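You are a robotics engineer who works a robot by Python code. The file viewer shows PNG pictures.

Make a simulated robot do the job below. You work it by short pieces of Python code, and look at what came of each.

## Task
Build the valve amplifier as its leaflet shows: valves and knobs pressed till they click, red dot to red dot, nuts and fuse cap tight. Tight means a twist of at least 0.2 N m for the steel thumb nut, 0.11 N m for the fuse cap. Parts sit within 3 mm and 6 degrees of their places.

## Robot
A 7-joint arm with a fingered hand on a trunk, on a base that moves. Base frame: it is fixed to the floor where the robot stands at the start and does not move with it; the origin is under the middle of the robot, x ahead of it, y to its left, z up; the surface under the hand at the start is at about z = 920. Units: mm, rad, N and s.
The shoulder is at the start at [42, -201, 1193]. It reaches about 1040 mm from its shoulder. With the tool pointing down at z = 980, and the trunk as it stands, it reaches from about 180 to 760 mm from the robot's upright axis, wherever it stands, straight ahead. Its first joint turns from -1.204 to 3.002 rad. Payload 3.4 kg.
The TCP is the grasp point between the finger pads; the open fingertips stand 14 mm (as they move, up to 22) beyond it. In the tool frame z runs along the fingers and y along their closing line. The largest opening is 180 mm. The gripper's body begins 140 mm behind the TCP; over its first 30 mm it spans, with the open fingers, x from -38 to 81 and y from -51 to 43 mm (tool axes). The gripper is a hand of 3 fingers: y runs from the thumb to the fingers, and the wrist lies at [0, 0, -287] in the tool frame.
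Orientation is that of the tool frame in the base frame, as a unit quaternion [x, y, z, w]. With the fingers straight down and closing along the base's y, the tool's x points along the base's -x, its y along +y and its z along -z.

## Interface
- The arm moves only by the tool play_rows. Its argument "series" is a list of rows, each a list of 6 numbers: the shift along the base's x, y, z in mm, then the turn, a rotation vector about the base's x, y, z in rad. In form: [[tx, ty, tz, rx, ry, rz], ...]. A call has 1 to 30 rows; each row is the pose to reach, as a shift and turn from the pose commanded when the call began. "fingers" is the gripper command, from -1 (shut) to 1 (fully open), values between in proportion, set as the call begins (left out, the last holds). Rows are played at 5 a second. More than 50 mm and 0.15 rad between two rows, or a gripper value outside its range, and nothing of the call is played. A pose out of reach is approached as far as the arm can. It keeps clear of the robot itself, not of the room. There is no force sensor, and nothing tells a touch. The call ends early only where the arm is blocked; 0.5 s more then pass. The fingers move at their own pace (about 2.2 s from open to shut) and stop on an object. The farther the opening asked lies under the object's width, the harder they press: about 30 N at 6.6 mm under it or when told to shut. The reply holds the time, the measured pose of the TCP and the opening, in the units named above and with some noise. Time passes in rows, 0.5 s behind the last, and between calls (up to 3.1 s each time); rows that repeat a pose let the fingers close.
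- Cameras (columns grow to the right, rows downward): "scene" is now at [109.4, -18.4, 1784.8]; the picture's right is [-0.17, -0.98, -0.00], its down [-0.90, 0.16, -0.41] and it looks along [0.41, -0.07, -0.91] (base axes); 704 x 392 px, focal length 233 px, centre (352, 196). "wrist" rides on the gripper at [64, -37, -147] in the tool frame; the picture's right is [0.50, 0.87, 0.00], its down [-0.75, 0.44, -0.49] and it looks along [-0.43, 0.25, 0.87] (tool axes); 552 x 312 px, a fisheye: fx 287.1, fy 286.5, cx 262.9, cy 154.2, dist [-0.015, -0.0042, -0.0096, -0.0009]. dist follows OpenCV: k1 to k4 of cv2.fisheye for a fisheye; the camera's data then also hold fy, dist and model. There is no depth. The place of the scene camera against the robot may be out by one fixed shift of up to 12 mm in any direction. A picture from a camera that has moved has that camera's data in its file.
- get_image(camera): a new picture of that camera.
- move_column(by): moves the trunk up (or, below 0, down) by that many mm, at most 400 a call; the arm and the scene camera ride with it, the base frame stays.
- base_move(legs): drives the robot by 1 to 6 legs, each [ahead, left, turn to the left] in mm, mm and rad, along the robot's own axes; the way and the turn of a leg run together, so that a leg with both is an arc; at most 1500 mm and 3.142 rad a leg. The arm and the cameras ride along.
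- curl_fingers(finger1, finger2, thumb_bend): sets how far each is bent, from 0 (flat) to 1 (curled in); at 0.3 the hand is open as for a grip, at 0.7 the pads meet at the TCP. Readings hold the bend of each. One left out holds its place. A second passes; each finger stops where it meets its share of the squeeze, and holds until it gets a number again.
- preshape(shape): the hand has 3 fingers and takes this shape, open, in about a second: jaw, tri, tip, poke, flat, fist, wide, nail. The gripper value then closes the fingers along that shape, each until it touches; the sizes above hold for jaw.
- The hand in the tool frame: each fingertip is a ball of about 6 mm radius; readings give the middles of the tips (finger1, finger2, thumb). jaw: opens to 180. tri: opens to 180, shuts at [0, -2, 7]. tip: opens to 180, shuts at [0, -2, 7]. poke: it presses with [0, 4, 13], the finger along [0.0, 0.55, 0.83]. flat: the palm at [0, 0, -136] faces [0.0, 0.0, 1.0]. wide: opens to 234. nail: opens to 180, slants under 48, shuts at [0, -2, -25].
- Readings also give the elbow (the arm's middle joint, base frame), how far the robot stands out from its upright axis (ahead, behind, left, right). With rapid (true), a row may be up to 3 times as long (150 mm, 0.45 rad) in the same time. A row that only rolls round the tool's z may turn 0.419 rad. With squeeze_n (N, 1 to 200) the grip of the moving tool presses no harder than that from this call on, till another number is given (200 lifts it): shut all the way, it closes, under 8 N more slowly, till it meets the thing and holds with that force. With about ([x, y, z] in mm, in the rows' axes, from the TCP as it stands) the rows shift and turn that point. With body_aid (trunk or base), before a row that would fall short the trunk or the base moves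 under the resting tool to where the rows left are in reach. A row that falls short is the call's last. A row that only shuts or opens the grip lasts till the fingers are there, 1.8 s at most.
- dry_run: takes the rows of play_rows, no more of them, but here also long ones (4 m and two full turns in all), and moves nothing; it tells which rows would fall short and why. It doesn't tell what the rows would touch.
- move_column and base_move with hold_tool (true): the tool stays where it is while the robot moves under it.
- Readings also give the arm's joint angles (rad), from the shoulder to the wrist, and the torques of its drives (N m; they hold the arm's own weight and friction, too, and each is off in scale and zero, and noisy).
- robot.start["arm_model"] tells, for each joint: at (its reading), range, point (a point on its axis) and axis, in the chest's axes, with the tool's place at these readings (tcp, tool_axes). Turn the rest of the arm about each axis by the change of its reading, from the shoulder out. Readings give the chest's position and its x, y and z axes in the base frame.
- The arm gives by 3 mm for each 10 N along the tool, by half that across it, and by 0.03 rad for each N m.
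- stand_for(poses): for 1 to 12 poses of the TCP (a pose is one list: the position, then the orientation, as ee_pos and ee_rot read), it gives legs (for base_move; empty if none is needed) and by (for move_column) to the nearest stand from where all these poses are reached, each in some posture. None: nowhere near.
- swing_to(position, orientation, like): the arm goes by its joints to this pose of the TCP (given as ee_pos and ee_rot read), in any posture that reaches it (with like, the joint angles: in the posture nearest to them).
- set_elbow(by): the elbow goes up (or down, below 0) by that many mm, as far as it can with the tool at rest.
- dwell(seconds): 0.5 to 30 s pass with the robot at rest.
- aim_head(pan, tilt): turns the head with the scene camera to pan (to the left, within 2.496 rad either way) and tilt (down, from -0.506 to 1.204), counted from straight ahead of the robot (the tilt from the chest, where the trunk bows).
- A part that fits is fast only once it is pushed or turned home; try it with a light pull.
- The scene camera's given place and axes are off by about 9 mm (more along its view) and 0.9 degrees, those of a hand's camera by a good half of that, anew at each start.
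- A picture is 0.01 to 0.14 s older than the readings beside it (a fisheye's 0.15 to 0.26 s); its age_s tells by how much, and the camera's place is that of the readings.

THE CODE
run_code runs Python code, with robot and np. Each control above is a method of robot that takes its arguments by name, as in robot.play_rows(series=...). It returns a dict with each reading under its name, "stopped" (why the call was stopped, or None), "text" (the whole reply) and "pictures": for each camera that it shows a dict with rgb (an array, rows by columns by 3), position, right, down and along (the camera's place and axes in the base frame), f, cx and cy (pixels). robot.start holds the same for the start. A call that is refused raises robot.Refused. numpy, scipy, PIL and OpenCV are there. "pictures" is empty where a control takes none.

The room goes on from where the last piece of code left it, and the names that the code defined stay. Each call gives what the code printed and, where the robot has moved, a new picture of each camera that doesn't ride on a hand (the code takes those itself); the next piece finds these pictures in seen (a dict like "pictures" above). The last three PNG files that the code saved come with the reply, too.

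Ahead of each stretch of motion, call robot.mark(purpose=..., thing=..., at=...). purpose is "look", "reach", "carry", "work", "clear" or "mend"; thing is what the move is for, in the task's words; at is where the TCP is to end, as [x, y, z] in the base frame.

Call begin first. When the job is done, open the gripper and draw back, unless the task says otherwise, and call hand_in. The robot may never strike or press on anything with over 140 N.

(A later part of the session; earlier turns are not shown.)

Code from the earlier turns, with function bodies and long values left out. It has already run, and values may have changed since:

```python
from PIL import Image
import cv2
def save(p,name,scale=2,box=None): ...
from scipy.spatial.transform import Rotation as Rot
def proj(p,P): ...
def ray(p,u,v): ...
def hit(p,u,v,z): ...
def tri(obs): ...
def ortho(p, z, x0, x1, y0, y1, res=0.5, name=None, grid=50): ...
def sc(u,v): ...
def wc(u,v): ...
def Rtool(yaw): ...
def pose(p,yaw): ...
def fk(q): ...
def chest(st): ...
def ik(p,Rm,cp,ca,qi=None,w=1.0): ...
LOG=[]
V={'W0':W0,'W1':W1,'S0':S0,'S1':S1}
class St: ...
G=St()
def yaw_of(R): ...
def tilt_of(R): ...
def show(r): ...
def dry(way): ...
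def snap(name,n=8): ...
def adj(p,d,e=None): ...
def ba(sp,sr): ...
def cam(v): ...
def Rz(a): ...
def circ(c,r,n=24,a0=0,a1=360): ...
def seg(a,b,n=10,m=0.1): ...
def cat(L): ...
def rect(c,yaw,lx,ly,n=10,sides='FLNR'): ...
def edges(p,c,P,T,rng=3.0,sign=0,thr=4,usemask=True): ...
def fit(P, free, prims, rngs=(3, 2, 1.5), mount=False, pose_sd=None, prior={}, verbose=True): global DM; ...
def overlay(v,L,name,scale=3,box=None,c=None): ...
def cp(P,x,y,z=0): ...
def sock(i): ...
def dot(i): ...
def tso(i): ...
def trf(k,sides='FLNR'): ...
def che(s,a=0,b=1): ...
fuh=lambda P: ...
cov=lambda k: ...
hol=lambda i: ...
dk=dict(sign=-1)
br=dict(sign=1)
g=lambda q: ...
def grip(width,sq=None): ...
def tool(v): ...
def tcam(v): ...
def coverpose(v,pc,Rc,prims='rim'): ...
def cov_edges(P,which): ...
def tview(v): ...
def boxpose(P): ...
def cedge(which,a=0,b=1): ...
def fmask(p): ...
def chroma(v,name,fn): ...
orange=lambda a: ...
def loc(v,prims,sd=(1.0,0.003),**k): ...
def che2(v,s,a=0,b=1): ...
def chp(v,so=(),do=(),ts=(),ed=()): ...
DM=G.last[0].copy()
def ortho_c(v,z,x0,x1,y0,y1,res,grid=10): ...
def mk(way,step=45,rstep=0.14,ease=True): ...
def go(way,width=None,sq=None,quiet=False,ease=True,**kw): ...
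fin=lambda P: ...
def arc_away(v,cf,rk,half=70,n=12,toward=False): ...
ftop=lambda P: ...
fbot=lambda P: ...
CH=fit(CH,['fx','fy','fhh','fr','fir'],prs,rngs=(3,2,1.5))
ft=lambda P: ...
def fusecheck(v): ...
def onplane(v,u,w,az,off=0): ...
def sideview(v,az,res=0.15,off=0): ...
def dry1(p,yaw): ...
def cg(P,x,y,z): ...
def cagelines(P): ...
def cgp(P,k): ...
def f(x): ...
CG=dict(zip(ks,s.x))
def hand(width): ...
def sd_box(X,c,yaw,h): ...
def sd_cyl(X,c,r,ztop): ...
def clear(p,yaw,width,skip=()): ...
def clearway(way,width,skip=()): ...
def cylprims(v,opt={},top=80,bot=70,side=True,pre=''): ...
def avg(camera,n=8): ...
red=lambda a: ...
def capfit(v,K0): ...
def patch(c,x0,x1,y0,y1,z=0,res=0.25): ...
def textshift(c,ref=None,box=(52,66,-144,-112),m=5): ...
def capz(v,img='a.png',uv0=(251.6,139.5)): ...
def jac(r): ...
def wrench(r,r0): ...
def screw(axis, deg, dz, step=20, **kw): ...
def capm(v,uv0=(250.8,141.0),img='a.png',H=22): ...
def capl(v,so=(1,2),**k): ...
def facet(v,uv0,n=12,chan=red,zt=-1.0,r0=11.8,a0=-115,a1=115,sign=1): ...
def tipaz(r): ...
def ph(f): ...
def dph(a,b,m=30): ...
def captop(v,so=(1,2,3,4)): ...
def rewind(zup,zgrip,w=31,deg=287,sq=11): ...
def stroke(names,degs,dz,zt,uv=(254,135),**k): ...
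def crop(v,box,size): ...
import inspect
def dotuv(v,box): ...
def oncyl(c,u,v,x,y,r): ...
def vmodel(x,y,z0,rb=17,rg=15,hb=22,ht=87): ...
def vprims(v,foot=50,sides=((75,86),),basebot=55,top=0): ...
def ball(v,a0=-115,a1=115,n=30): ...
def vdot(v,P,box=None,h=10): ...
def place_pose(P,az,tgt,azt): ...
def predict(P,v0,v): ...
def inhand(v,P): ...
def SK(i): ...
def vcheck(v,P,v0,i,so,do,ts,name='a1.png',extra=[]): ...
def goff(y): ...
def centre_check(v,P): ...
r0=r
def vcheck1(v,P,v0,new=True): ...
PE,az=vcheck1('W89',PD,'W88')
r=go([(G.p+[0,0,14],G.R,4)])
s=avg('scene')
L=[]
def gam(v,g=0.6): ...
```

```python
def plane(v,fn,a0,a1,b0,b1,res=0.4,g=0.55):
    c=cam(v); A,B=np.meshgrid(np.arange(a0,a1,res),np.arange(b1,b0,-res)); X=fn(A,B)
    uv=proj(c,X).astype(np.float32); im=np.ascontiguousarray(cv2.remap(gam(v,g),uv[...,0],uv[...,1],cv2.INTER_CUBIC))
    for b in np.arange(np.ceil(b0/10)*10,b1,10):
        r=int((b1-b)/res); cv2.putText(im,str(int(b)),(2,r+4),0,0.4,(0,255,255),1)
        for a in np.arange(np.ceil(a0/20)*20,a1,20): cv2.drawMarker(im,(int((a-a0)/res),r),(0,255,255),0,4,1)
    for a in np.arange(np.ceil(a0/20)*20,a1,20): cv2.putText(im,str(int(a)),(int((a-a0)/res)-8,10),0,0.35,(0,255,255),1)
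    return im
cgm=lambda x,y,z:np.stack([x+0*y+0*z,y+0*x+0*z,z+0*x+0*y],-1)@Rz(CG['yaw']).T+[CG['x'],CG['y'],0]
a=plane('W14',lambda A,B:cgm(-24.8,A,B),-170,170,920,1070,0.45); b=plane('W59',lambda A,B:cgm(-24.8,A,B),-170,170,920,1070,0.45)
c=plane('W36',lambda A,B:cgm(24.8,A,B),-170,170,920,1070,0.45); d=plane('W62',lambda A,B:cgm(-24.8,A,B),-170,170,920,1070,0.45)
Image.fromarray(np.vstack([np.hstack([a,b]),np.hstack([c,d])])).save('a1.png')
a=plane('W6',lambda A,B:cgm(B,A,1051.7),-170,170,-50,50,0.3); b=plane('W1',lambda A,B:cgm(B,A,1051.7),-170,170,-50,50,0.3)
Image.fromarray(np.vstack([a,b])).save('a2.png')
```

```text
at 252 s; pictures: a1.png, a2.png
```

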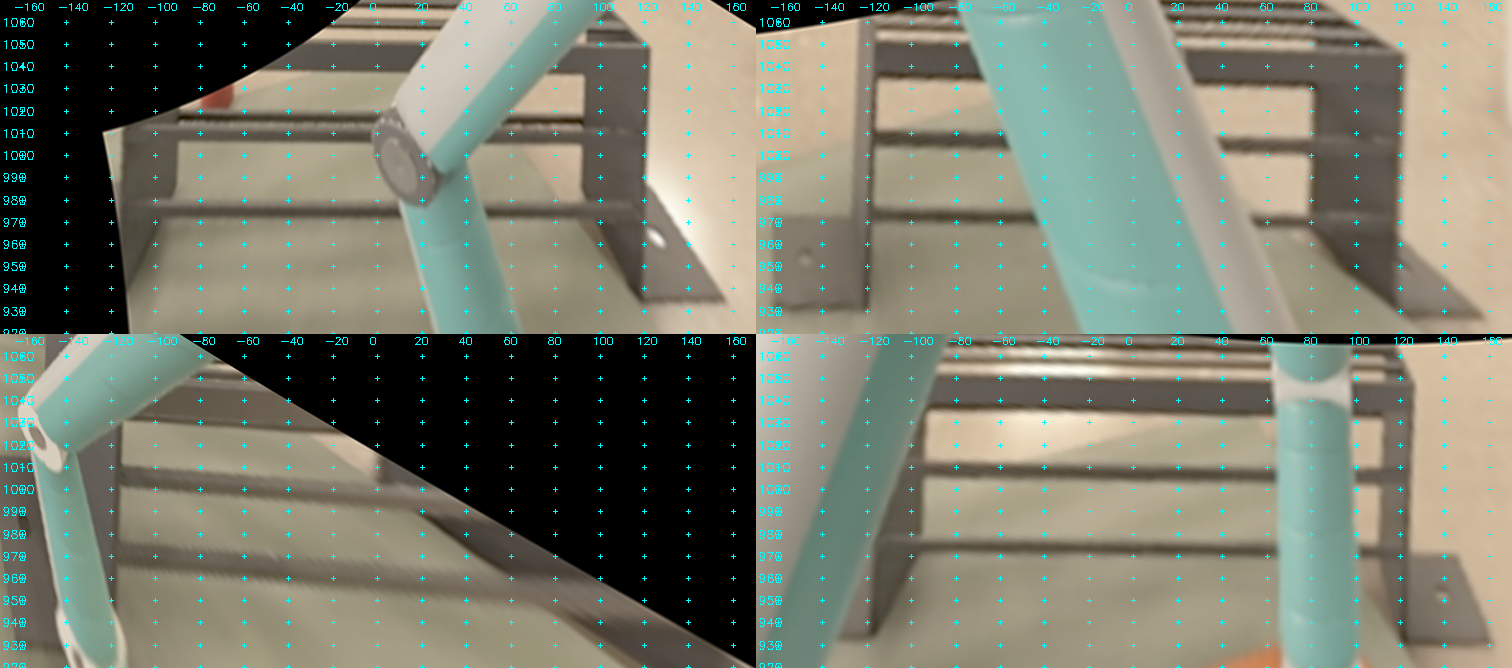

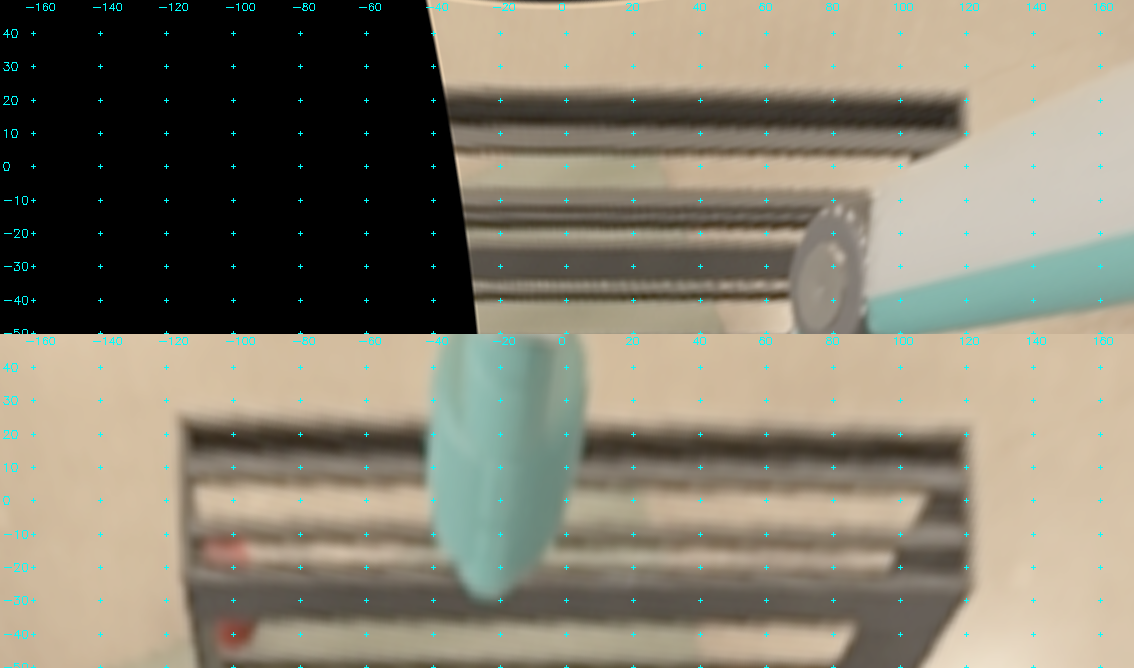

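```python
for i,(p,R,r) in enumerate(LOG[:22]):
    print(i,r['t'],np.round(r['ee_pos']),'yaw %.0f'%yaw_of(R),r['width'],r['bend'],r['fingertips'])
print(robot.start['text'][:1500] if 'text' in robot.start else '')
```

```text
0 6.1 [ 468.  300. 1139.] yaw 50 149.6 [0.37, 0.37, 0.37] [[70.3, 40.5, 7.6], [-70.5, 39.7, 6.9], [-0.4, -80.9, 6.5]]
1 7.9 [ 484.  140. 1090.] yaw 94 124.3 [0.42, 0.42, 0.43] [[59.5, 33.5, 7.9], [-59.8, 33.5, 8.2], [-0.2, -68.6, 7.4]]
2 9.4 [488. 140. 968.] yaw 98 124.3 [0.42, 0.42, 0.43] [[60.0, 34.2, 8.9], [-59.8, 33.5, 8.2], [-0.2, -68.6, 7.4]]
3 10.1 [487. 138. 969.] yaw 98 108.9 [0.46, 0.46, 0.46] [[52.8, 31.1, 7.7], [-53.4, 31.0, 7.9], [0.2, -58.3, 7.7]]
4 14.6 [ 468.  515. 1089.] yaw 95 54.0 [0.57, 0.71, 0.55] [[29.9, 19.4, 7.0], [-7.1, 3.8, -0.4], [-0.3, -35.8, 6.0]]
5 16.0 [ 470.  513. 1103.] yaw 95 54.0 [0.57, 0.71, 0.55] [[29.9, 19.4, 7.0], [-7.1, 3.8, -0.4], [-0.3, -35.8, 6.0]]
6 18.2 [ 469.  512. 1129.] yaw 95 54.0 [0.57, 0.7, 0.55] [[29.9, 19.4, 7.0], [-8.1, 4.7, 0.6], [-0.3, -35.8, 6.0]]
7 24.1 [ 609.  404. 1000.] yaw 65 52.6 [0.59, 0.69, 0.56] [[25.6, 17.9, 6.2], [-10.6, 5.4, 1.4], [-0.5, -33.2, 4.7]]
8 25.4 [ 608.  402. 1000.] yaw 65 99.7 [0.49, 0.46, 0.48] [[46.8, 27.5, 8.3], [-52.9, 30.9, 8.0], [-0.2, -54.1, 7.8]]
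9 26.9 [610. 411. 974.] yaw 62 95.8 [0.49, 0.49, 0.48] [[46.8, 27.5, 8.3], [-47.2, 27.5, 6.8], [-0.2, -54.1, 7.8]]
10 28.5 [610. 411. 974.] yaw 62 58.4 [0.57, 0.6, 0.56] [[29.9, 20.3, 7.4], [-25.3, 13.4, 5.6], [0.2, -34.7, 5.4]]
11 29.6 [611. 411. 987.] yaw 62 59.4 [0.56, 0.61, 0.56] [[33.2, 18.7, 7.0], [-22.6, 14.2, 5.1], [0.3, -35.3, 6.4]]
12 32.6 [ 481.  544. 1087.] yaw 63 59.4 [0.57, 0.61, 0.56] [[32.8, 16.9, 7.2], [-24.9, 13.4, 6.6], [0.3, -35.3, 6.4]]
13 34.5 [ 483.  544. 1068.] yaw 63 59.7 [0.57, 0.61, 0.55] [[32.3, 16.8, 7.0], [-24.9, 13.4, 6.6], [0.3, -35.3, 6.4]]
14 36.2 [ 485.  543. 1022.] yaw 63 59.4 [0.56, 0.61, 0.56] [[32.8, 18.6, 7.0], [-24.3, 13.6, 6.2], [-0.5, -35.9, 5.9]]
15 36.8 [ 485.  543. 1022.] yaw 63 59.4 [0.56, 0.61, 0.56] [[32.8, 18.6, 7.0], [-24.3, 13.6, 6.2], [-0.5, -35.9, 5.9]]
16 37.6 [ 485.  542. 1020.] yaw 63 65.4 [0.55, 0.59, 0.54] [[35.7, 20.5, 7.3], [-27.9, 14.4, 6.0], [-0.6, -38.8, 6.1]]
17 39.0 [ 484.  541. 1074.] yaw 63 94.1 [0.49, 0.49, 0.49] [[47.4, 26.5, 6.9], [-46.3, 27.5, 7.6], [0.0, -54.0, 6.5]]
18 42.3 [ 521.   20. 1078.] yaw 5 94.1 [0.49, 0.49, 0.49] [[47.4, 26.5, 6.9], [-46.3, 27.5, 7.6], [0.0, -54.0, 6.5]]
19 43.8 [544. -15. 974.] yaw 4 94.1 [0.49, 0.49, 0.49] [[47.4, 26.5, 6.9], [-46.3, 27.5, 7.6], [0.0, -54.0, 6.5]]
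20 45.3 [544. -16. 974.] yaw 4 56.5 [0.57, 0.57, 0.58] [[32.2, 14.9, 6.7], [-30.8, 14.8, 7.1], [-0.3, -30.8, 5.7]]
21 46.7 [545. -15. 988.] yaw 4 56.7 [0.57, 0.57, 0.58] [[30.8, 16.7, 6.8], [-32.7, 16.6, 8.1], [0.3, -27.3, 4.9]]
t: 0.0
ee_pos: [475.6, -80.6, 1180.6]
ee_rot: [0.0, 1.0, 0.001, -0.001]
width: 180.0
shape: jaw
bend: [0.3, 0.3, 0.3]
fingertips: [[83.1, 47.9, 6.8], [-83.2, 48.2, 6.6], [0.2, -96.2, 5.9]]
joint angles: [1.97, 0.555, -1.293, 1.566, -1.271, 2.011, 2.688]
joint torques: [26.87, -1.26, 5.7, -2.76, 0.44, 0.06, 0.15]
elbow: [363.6, -377.7, 1309.1]
trunk travel left (down, up): [-300.0, 242.0]
robot x, y, heading: [-0.4, 0.6, 0.002]
stands out: [588.0, 256.0, 238.0, 463.0]
chest position: [26.4, -4.0, 1193.3]
chest axes: [[0.9971, 0.0003, -0.0755], [0.0, 1.0, 0.0035], [0.0755, -0.0035, 0.9971]]
head pan, tilt: [-0.175, 1.141]
at 252 s; pictures: none, as the robot has not moved
```

```python
def montage(views,pts,half=16,size=200,g=1.0,cols=7):
    ims=[]
    for v in views:
        c=cam(v); uv=proj(c,pts); m=uv.mean(0)
        if not(4<m[0]<548 and 4<m[1]<308) or fmask(V[v])[int(m[1]),int(m[0])]: continue
        b=(int(m[0])-half,int(m[1])-half,int(m[0])+half,int(m[1])+half); s=size/(2*half)
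        im=np.array(Image.fromarray(gam(v,g)).crop(b).resize((size,size),Image.BICUBIC))
        for u,w in uv: cv2.circle(im,(int((u-b[0]+.5)*s),int((w-b[1]+.5)*s)),1,(0,255,0),-1)
        cv2.putText(im,v,(2,12),0,0.45,(0,255,255),1); ims.append(im)
    while len(ims)%cols: ims.append(np.zeros((size,size,3),np.uint8))
    return np.vstack([np.hstack(ims[i:i+cols]) for i in range(0,len(ims),cols)])
def pin(x,y,r,h): return np.vstack([circ(cp(CH,x,y,0),r,8)[0],circ(cp(CH,x,y,h),r,8)[0]])
EV=[v for v in V if v[0]=='W' and v[1:].isdigit() and 'E' in V[v]]; print(EV)
Image.fromarray(montage(['W76','W79','W81','W83','W87','W88','W90','W30','W33','W41','W45','W47'],pin(0,-145,3,14),size=240,cols=6)).save('a1.png')
Image.fromarray(montage(['W7','W9','W10','W11','W12','W13','W14','W15','W16','W72','W73','W74','W59'],pin(0,145,3,14),size=240,cols=6)).save('a2.png')
```

```text
['W0', 'W1', 'W2', 'W3', 'W4', 'W6', 'W7', 'W8', 'W9', 'W10', 'W12', 'W13', 'W14', 'W15', 'W16', 'W17', 'W20', 'W21', 'W22', 'W23', 'W29', 'W30', 'W31', 'W32', 'W33', 'W34', 'W39', 'W40', 'W41', 'W42', 'W43', 'W44', 'W45', 'W46', 'W47', 'W48', 'W52', 'W57', 'W62', 'W63', 'W64', 'W65', 'W66', 'W67', 'W68', 'W72', 'W73', 'W74', 'W75', 'W79', 'W80', 'W81', 'W82', 'W83', 'W84', 'W87', 'W88', 'W89', 'W90']
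at 252 s; pictures: a1.png, a2.png
```

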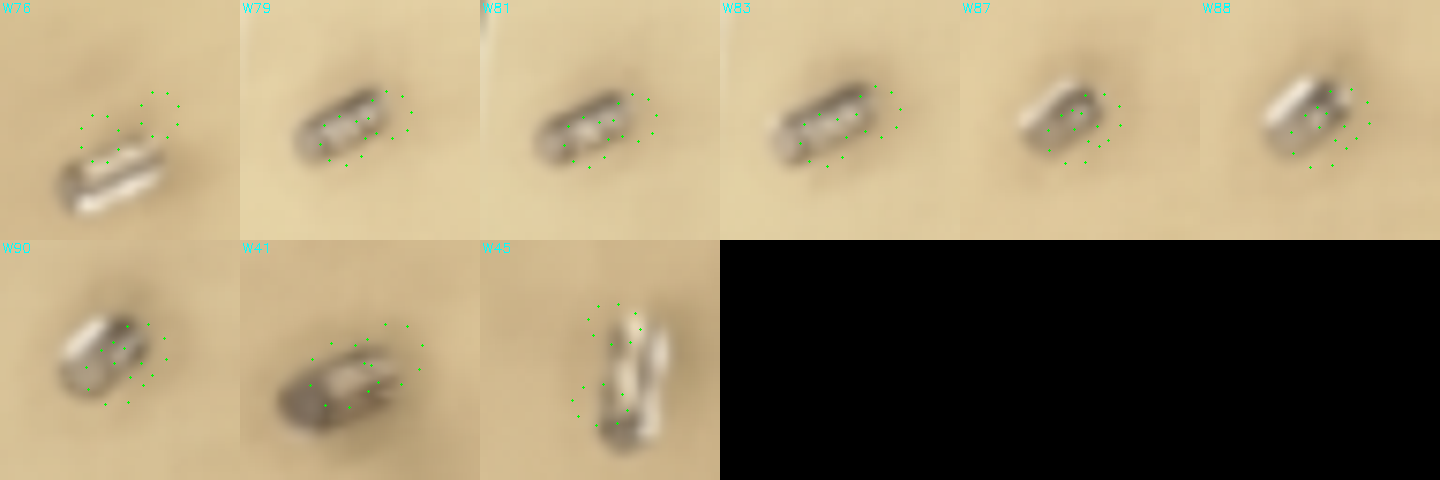

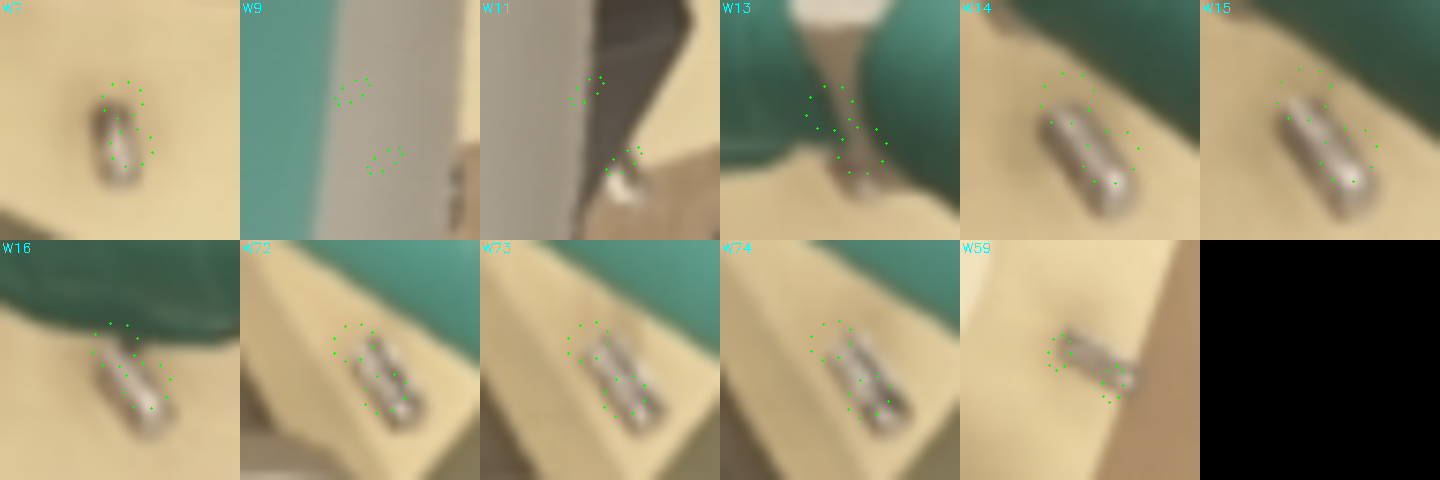

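```python
def pinfit(views,x,y,r,h,free=('x','y','zt','r'),name=None,rngs=(3,2,1.5),opt=dk):
    w=cp(CH,x,y,0); P=dict(x=w[0],y=w[1],zb=CH['z'],zt=CH['z']+h,r=r)
    pr=[q for v in views for q in cylprims(v,opt=dict(opt,thr=3),top=75,bot=0)]
    P=fit(P,list(free),pr,rngs=rngs); l=Rz(-CH['yaw'])@np.array([P['x']-CH['x'],P['y']-CH['y'],0]); print('chassis',l[:2].round(2),'h %.1f'%(P['zt']-CH['z']))
    return P,montage(views,pin(l[0],l[1],P['r'],P['zt']-CH['z']),size=170,cols=8)
SR,a=pinfit(['W79','W81','W83','W87','W88','W90','W41','W45'],0,-148,3,16)
SL,b=pinfit(['W7','W14','W15','W72','W73','W74'],0,148,3,16)
Image.fromarray(np.vstack([a,b])).save('a1.png')
Image.fromarray(np.vstack([montage(['W6','W7','W76','W79','W87','W88','W89','W90'],pin(-72,y,3,14),size=170,cols=8) for y in (-55,-100,-145)])).save('a2.png')
```

```text
n 256 med|res| px 0.30 cost 172 x=423.99(0.04) y=260.43(0.04) zt=995.93(0.16) r=2.80(0.04)
chassis [   0.1  -147.25] h 17.2
n 192 med|res| px 0.13 cost 49 x=398.50(0.04) y=554.06(0.06) zt=995.60(0.12) r=3.01(0.03)
chassis [  0.35 147.49] h 16.8
at 252 s; pictures: a1.png, a2.png
```

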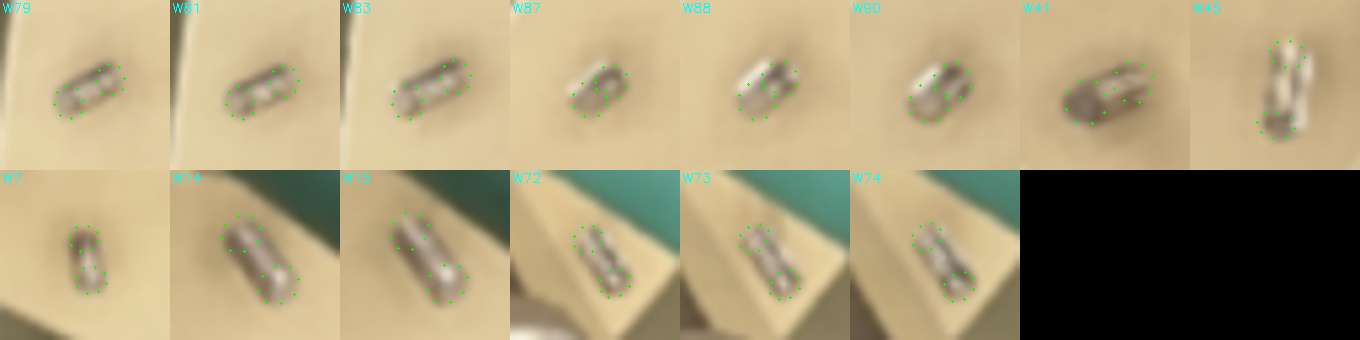

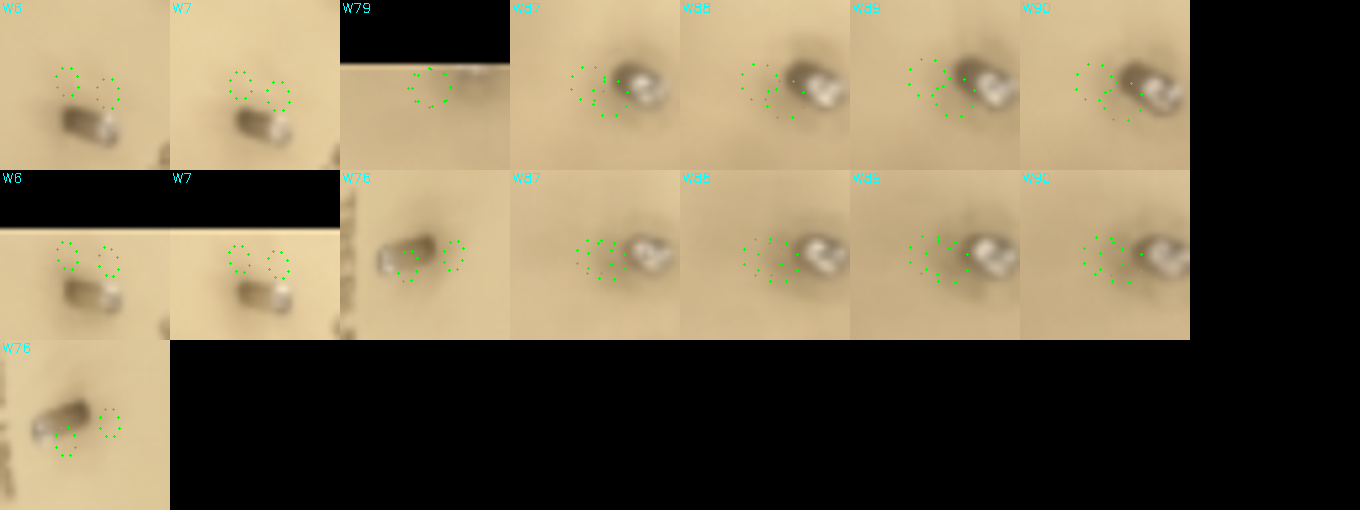

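```python
robot.mark(purpose='clear',thing='big valve',at=[float(G.p[0]),float(G.p[1]),1115])
r=grip(54)
robot.mark(purpose='reach',thing='cage',at=[647.5,548.5,1036])
r=go([(G.p+[0,0,58],G.R,30),((470,365,1122),38),((630,530,1105),110),((647.5,548.5,1085),116.4,25)],width=96)
snap('W91'); save(gam('W91',0.7),'a1.png',2.6)
```

```text
t 252.7 pos [419.3, 316.7, 1058.8] err [0.9 1.9 1.2] yaw 14.4 tilt [-0.56  1.66] w 52.3 bend [0.59, 0.58, 0.58] q [ 1.9   0.97 -1.65  2.06 -1.33  1.62  2.48] elb [307.4, -24.3, 1315.1]  
t 256.6 pos [648.8, 550.1, 1085.7] err [1.3 1.6 0.7] yaw 116.5 tilt [0.18 0.29] w 95.4 bend [0.49, 0.49, 0.49] q [ 1.82  0.13 -1.59  0.88 -1.42  1.7   0.38] elb [434.1, 267.9, 1324.9]
at 257 s; pictures: scene, a1.png
```

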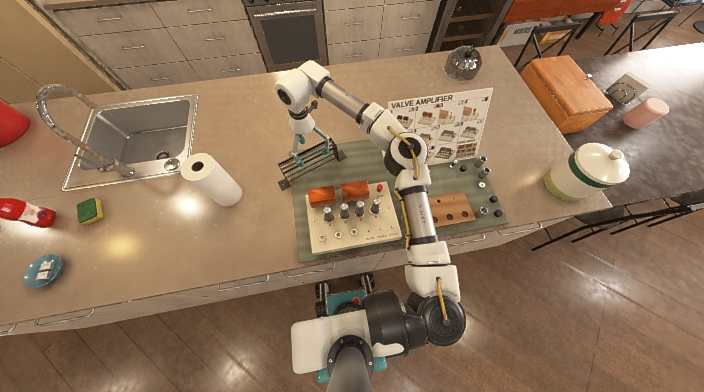

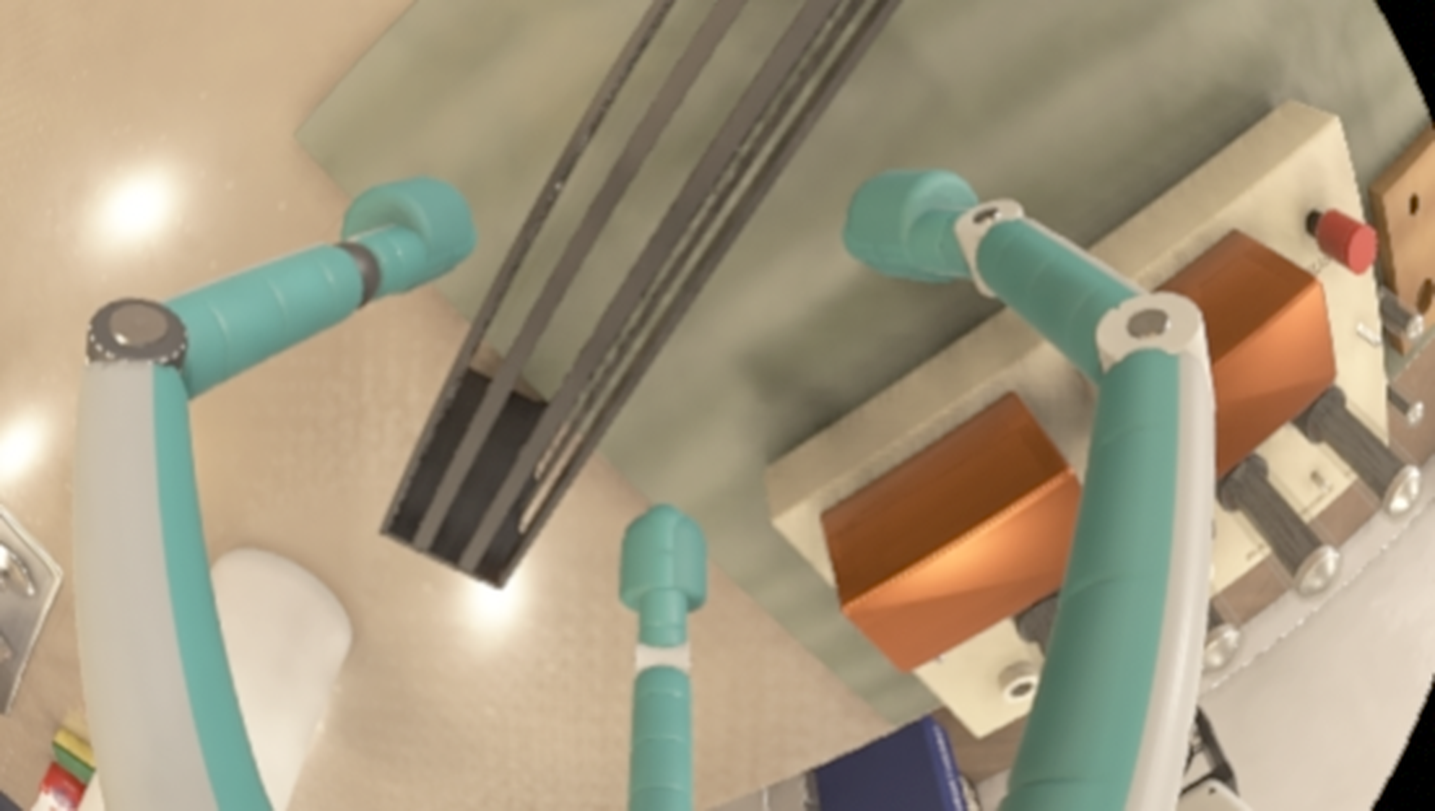

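```python
CM=dict(x=659.3,y=554.9,z=929.5,yaw=26.4,rx=0,ry=0,w=25,L=121.3,t=3,H=122,rh=14,rt=3,bx=9.5,bw=2.2,zb1=80,zb2=46,bs=2,fl=163.5,ft=3,hp=147.4,hr=3.6)
def cR(P): return Rot.from_euler('z',P['yaw'],degrees=True)*Rot.from_rotvec(np.radians([P['rx'],P['ry'],0]))
def cm(P,x,y,z): return np.array([P['x'],P['y'],P['z']])+cR(P).apply([x,y,z])
def cs(P,a,b,n=12): return seg(cm(P,*a),cm(P,*b),n)
def cagewire(P):
    w,L,H=P['w'],P['L'],P['H']; O=[]
    for s in (-1,1):
        for x,z in ((w,H),(w,H-P['rh']),(w-P['rt'],H),(P['bx']-P['bw'],H),(P['bx']+P['bw'],H),(w-P['bs'],P['zb1']),(w-P['bs'],P['zb2'])): O.append(cs(P,(s*x,-L,z),(s*x,L,z),24))
        O+=[cs(P,(-w,s*L,H),(w,s*L,H),8),cs(P,(-w,s*(L-P['t']),0),(w,s*(L-P['t']),0),8),cs(P,(-w,s*P['fl'],P['ft']),(w,s*P['fl'],P['ft']),8),circ(cm(P,0,s*P['hp'],P['ft']),P['hr'],8)]
        for x in (-w,w): O+=[cs(P,(x,s*L,0),(x,s*L,H),12),cs(P,(x,s*L,P['ft']),(x,s*P['fl'],P['ft']),6)]
    return O
def gv(v,g=0.6):
    n=v+'g'; p=dict(V[v]); fmask(V[v]); p['fm2']=V[v]['fm2']; p['rgb']=gam(v,g); V[n]=p; return n
overlay(gv('W91'),cagewire(CM),'a1.png',5,(130,0,370,240)); save(gam('W91',0.55),'a2.png',9,(135,110,255,235))
```

```text
at 257 s; pictures: a1.png, a2.png
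```

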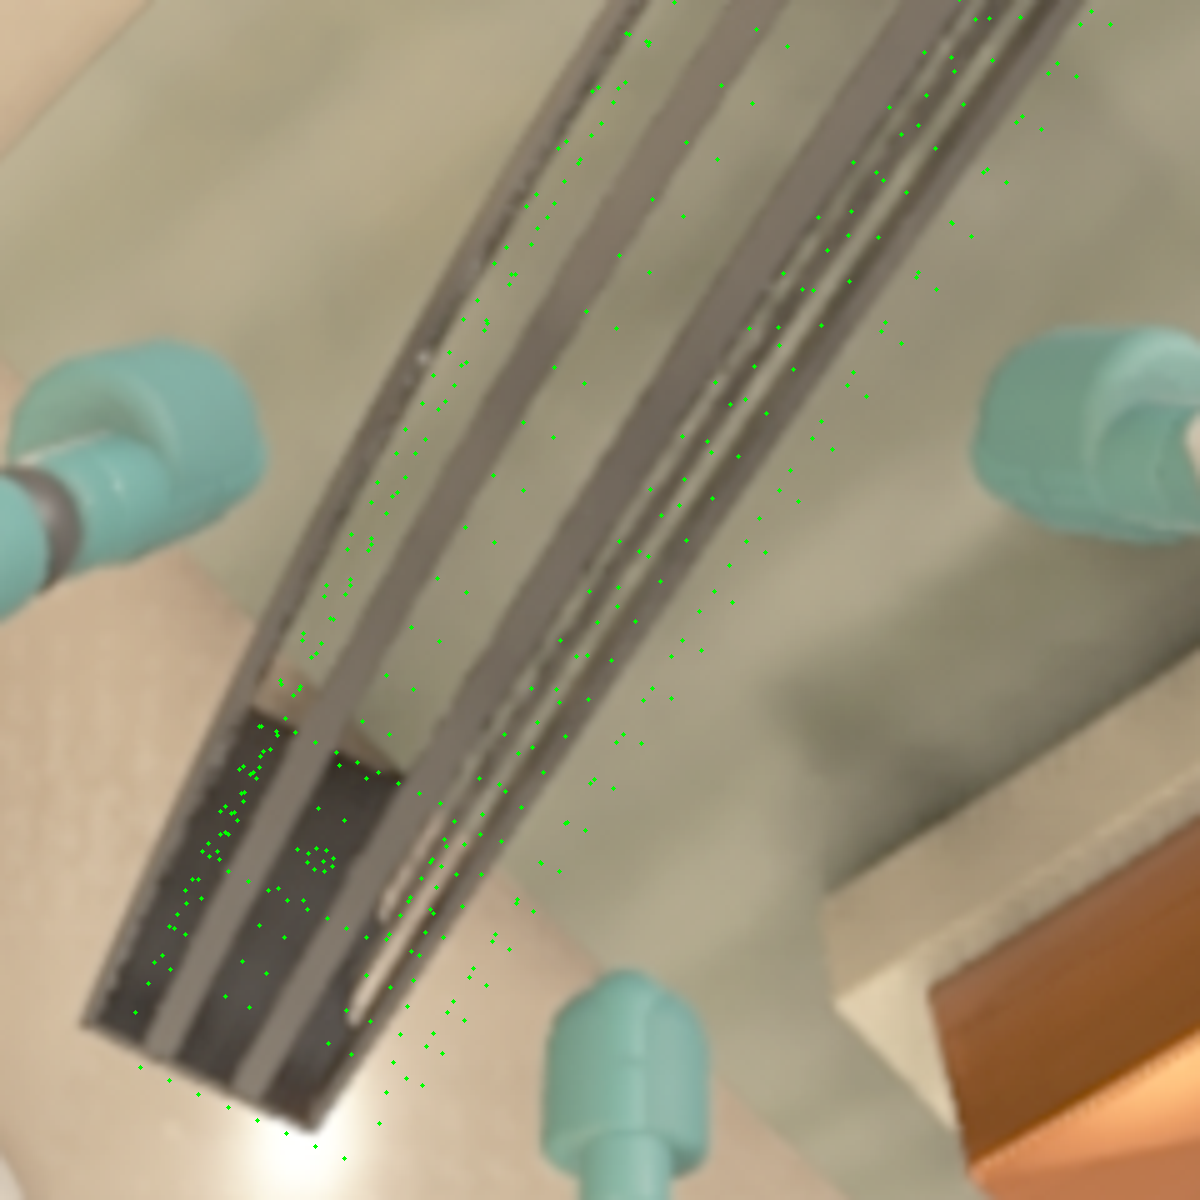

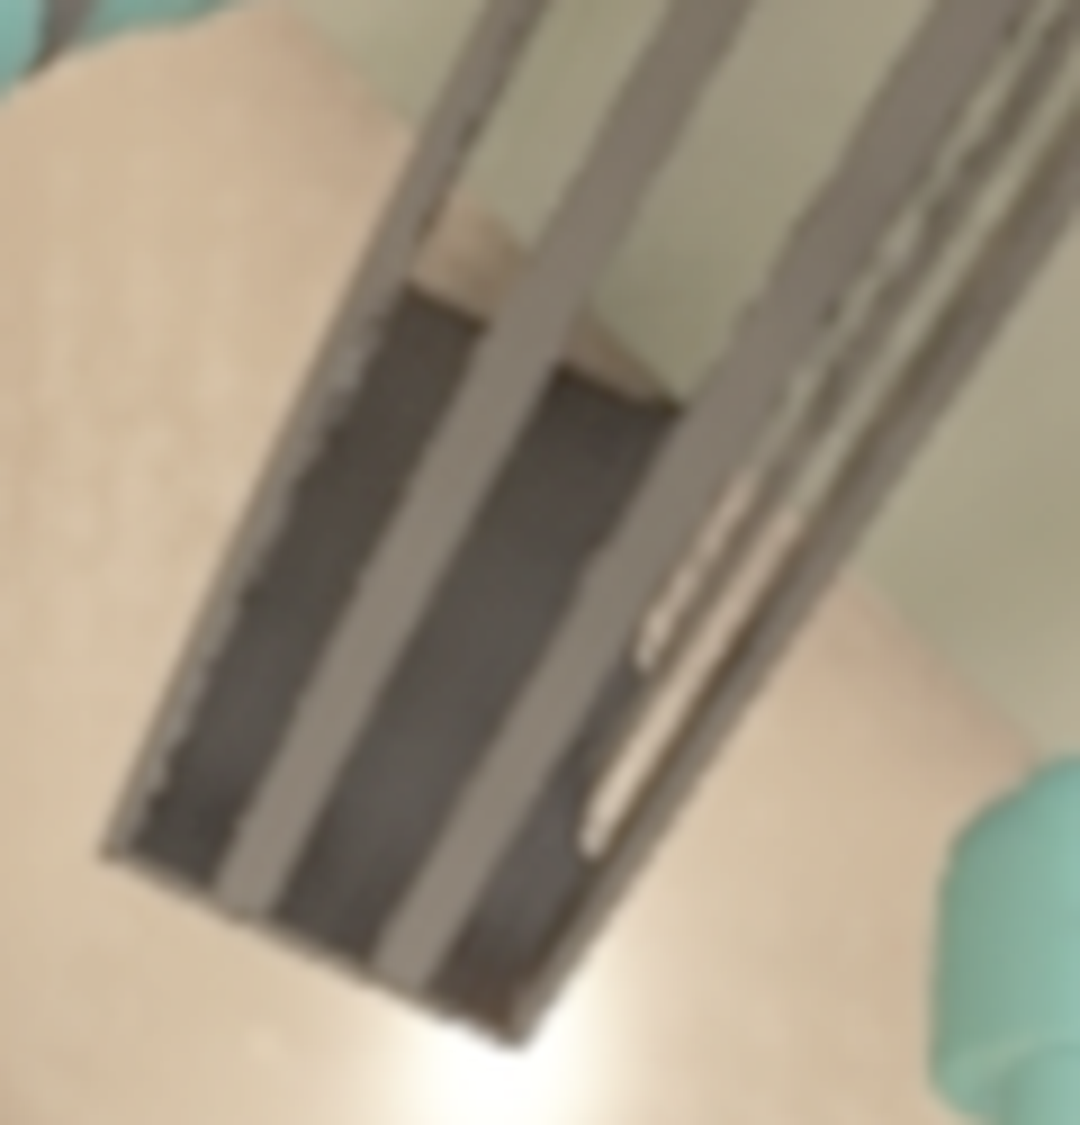

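```python
print(br,dk)
def rays(c,uv):
    x=(uv[:,0]-c['cx'])/c['f']; y=(uv[:,1]-c['cy'])/c.get('fy',c['f'])
    if 'dist' in c and c['dist'] is not None:
        td=np.hypot(x,y)+1e-12; k=c['dist']; th=td.copy()
        for _ in range(8): th=td/(1+k[0]*th**2+k[1]*th**4+k[2]*th**6+k[3]*th**8)
        d=np.stack([np.sin(th)*x/td,np.sin(th)*y/td,np.cos(th)],1)
    else: d=np.stack([x,y,1+0*x],1)
    return d@np.array([c['right'],c['down'],c['along']])
c=cam('W91'); X=np.array([[600,600,950.],[500,400,1000]]); d=rays(c,proj(c,X)); print(d,(X-c['position'])/np.linalg.norm(X-c['position'],axis=1)[:,None])
def cboxes(P):
    w,L,H=P['w'],P['L'],P['H']; B=[]
    for s in (-1,1):
        B+=[((-w,s*(L-P['t']),0),(w,s*L,H)),((-w,s*L,0),(w,s*P['fl'],P['ft'])),((s*(w-P['rt']),-L,H-P['rh']),(s*w,L,H)),((s*(P['bx']-P['bw']),-L,H-P['bt']),(s*(P['bx']+P['bw']),L,H))]
        for z in (P['zb1'],P['zb2']): B.append(((s*(w-P['rt']),-L,z-P['bs']),(s*w,L,z+P['bs'])))
    return np.array(B,float)
CM['bt']=3
def chit(P,c,uv):
    R=cR(P).inv(); o=R.apply(c['position']-[P['x'],P['y'],P['z']]); d=R.apply(rays(c,uv)); B=cboxes(P); lo,hi=B.min(1),B.max(1)
    t1=(lo[None]-o)/d[:,None]; t2=(hi[None]-o)/d[:,None]; return (np.minimum(t1,t2).max(2)<np.maximum(t1,t2).min(2)).any(1)
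def csil(v,P,step=7,gap=2.5,keep=None):
    c=cam(v); B=cboxes(P); S=[]
    for b in range(len(B)):
        for ax in range(3):
            n=int(abs(B[b,1,ax]-B[b,0,ax])/(step if ax!=0 else step/2))
            for i in (0,1):
                for j in (0,1):
                    for k in range(n):
                        f=np.zeros(3); f[ax]=(k+.5)/n; f[(ax+1)%3]=i; f[(ax+2)%3]=j; S.append((b,ax,*f))
    S=np.array(S); b=S[:,0].astype(int); F=S[:,2:]; T0=np.eye(3)[S[:,1].astype(int)]
    def pts(P,b,F,T0):
        B=cboxes(P); R=cR(P); return R.apply(B[b,0]+(B[b,1]-B[b,0])*F)+[P['x'],P['y'],P['z']],R.apply(T0)
    X,T=pts(P,b,F,T0); uv=proj(c,X); t=proj(c,X+0.2*T)-uv; t/=np.linalg.norm(t,axis=1)[:,None]+1e-12; n=np.stack([t[:,1],-t[:,0]],1)
    H={o:chit(P,c,uv+o*n) for o in (-gap,-1.5,-0.15,0.15,1.5,gap)}
    pos=H[-0.15]&H[-1.5]&~H[0.15]&~H[1.5]&~H[gap]; neg=H[0.15]&H[1.5]&~H[-0.15]&~H[-1.5]&~H[-gap]
    Hh,Ww=c['rgb'].shape[:2]; ok=(pos|neg)&(uv[:,0]>4)&(uv[:,0]<Ww-5)&(uv[:,1]>4)&(uv[:,1]<Hh-5)&((X-c['position'])@c['along']>0)
    if keep is not None: ok&=keep(uv,B[b,0]+(B[b,1]-B[b,0])*F)
    T0=T0*np.where(neg,-1,1)[:,None]; b,F,T0=b[ok],F[ok],T0[ok]
    return (v,lambda P:pts(P,b,F,T0),dict(sign=1,thr=5))
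C1=dict(CM); C1['x']+=7.5*np.cos(0.46)+1.5*np.sin(0.46); C1['y']+=7.5*np.sin(0.46)-1.5*np.cos(0.46)
VS=['W91','W36','W14','W62','W59','W6']
ims=[overlay(gv(v),[csil(v,C1)[1](C1)],None,1.35) for v in VS]
Image.fromarray(np.vstack([np.hstack(ims[i:i+2]) for i in (0,2,4)])).save('a1.png')
```

```text
{'sign': 1} {'sign': -1}
[[-0.33412724  0.29854308 -0.89399721]
 [-0.62704952 -0.32221988 -0.70921312]] [[-0.33412724  0.29854308 -0.89399721]
 [-0.62704952 -0.32221988 -0.70921312]]
at 257 s; pictures: a1.png
```

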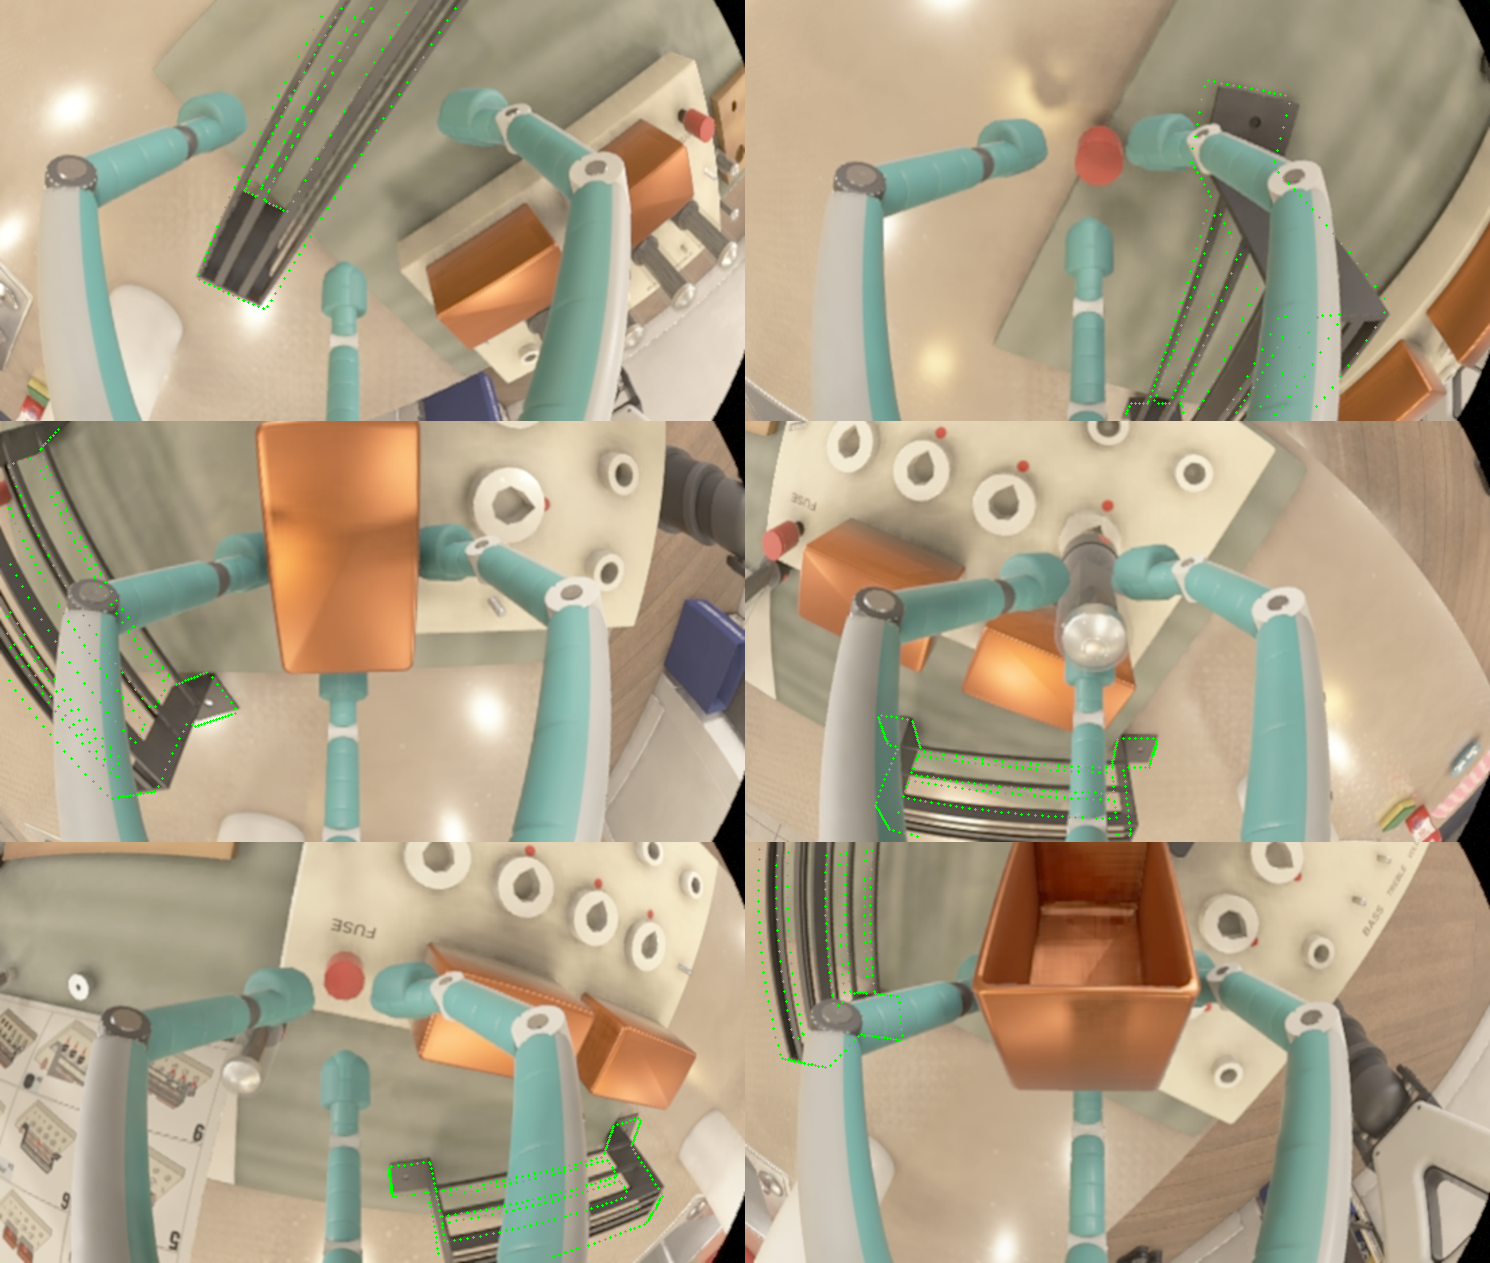

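```python
C1['w']=23.5
free=['x','y','yaw','w','L','H','rh','rt','bx','bw','zb1','zb2','bs','fl']
for it,rg in enumerate((5,3,2,1.5)):
    pr=[csil(v,C1) for v in VS]
    C1=fit(C1,free if it else ['x','y','yaw','w','H'],pr,rngs=(rg,),pose_sd=(0.8,0.003),verbose=(it==3),prior=dict(rt=1,bw=1,bs=1))
EE=G.last[1]
ims=[]
for v,q in zip(VS,pr):
    c=adj(V[v],DM,EE[v]); X,T=q[1](C1); m,n,ok=edges(V[v],c,X,T,rng=1.5,sign=1,thr=5); ims.append(overlay(gv(v),[X[ok]],None,1.35,c=c))
Image.fromarray(np.vstack([np.hstack(ims[i:i+2]) for i in (0,2,4)])).save('a1.png')
overlay(gv('W91'),[pr[0][1](C1)],'a2.png',4.5,(130,0,370,240),c=adj(V['W91'],DM,EE['W91']))
```

```text
n 575 med|res| px 0.19 cost 457 x=660.71(0.65) y=562.77(0.89) yaw=25.11(0.10) w=24.40(0.09) L=122.37(0.29) H=121.23(0.40) rh=18.86(0.32) rt=1.70(0.22) bx=8.93(0.20) bw=1.80(0.21) zb1=77.24(0.30) zb2=42.18(0.23) bs=2.16(0.11) fl=161.93(0.48)
W14 [ 0.0711 -0.384   6.2992  0.0183  0.0043 -0.0028]
W36 [-0.1993  1.057  -2.9681  0.0162 -0.0015 -0.0001]
W59 [ 0.3038 -0.1533 -3.3766  0.0265  0.0065 -0.0055]
W6 [-1.3929  0.1555  0.2857  0.0191  0.0035  0.0007]
W62 [-0.1525 -1.0378  1.7891  0.0316  0.0052 -0.0029]
W91 [ 1.2849  0.3665 -7.533  -0.0001 -0.0048  0.0005]
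at 257 s; pictures: a1.png, a2.png
```

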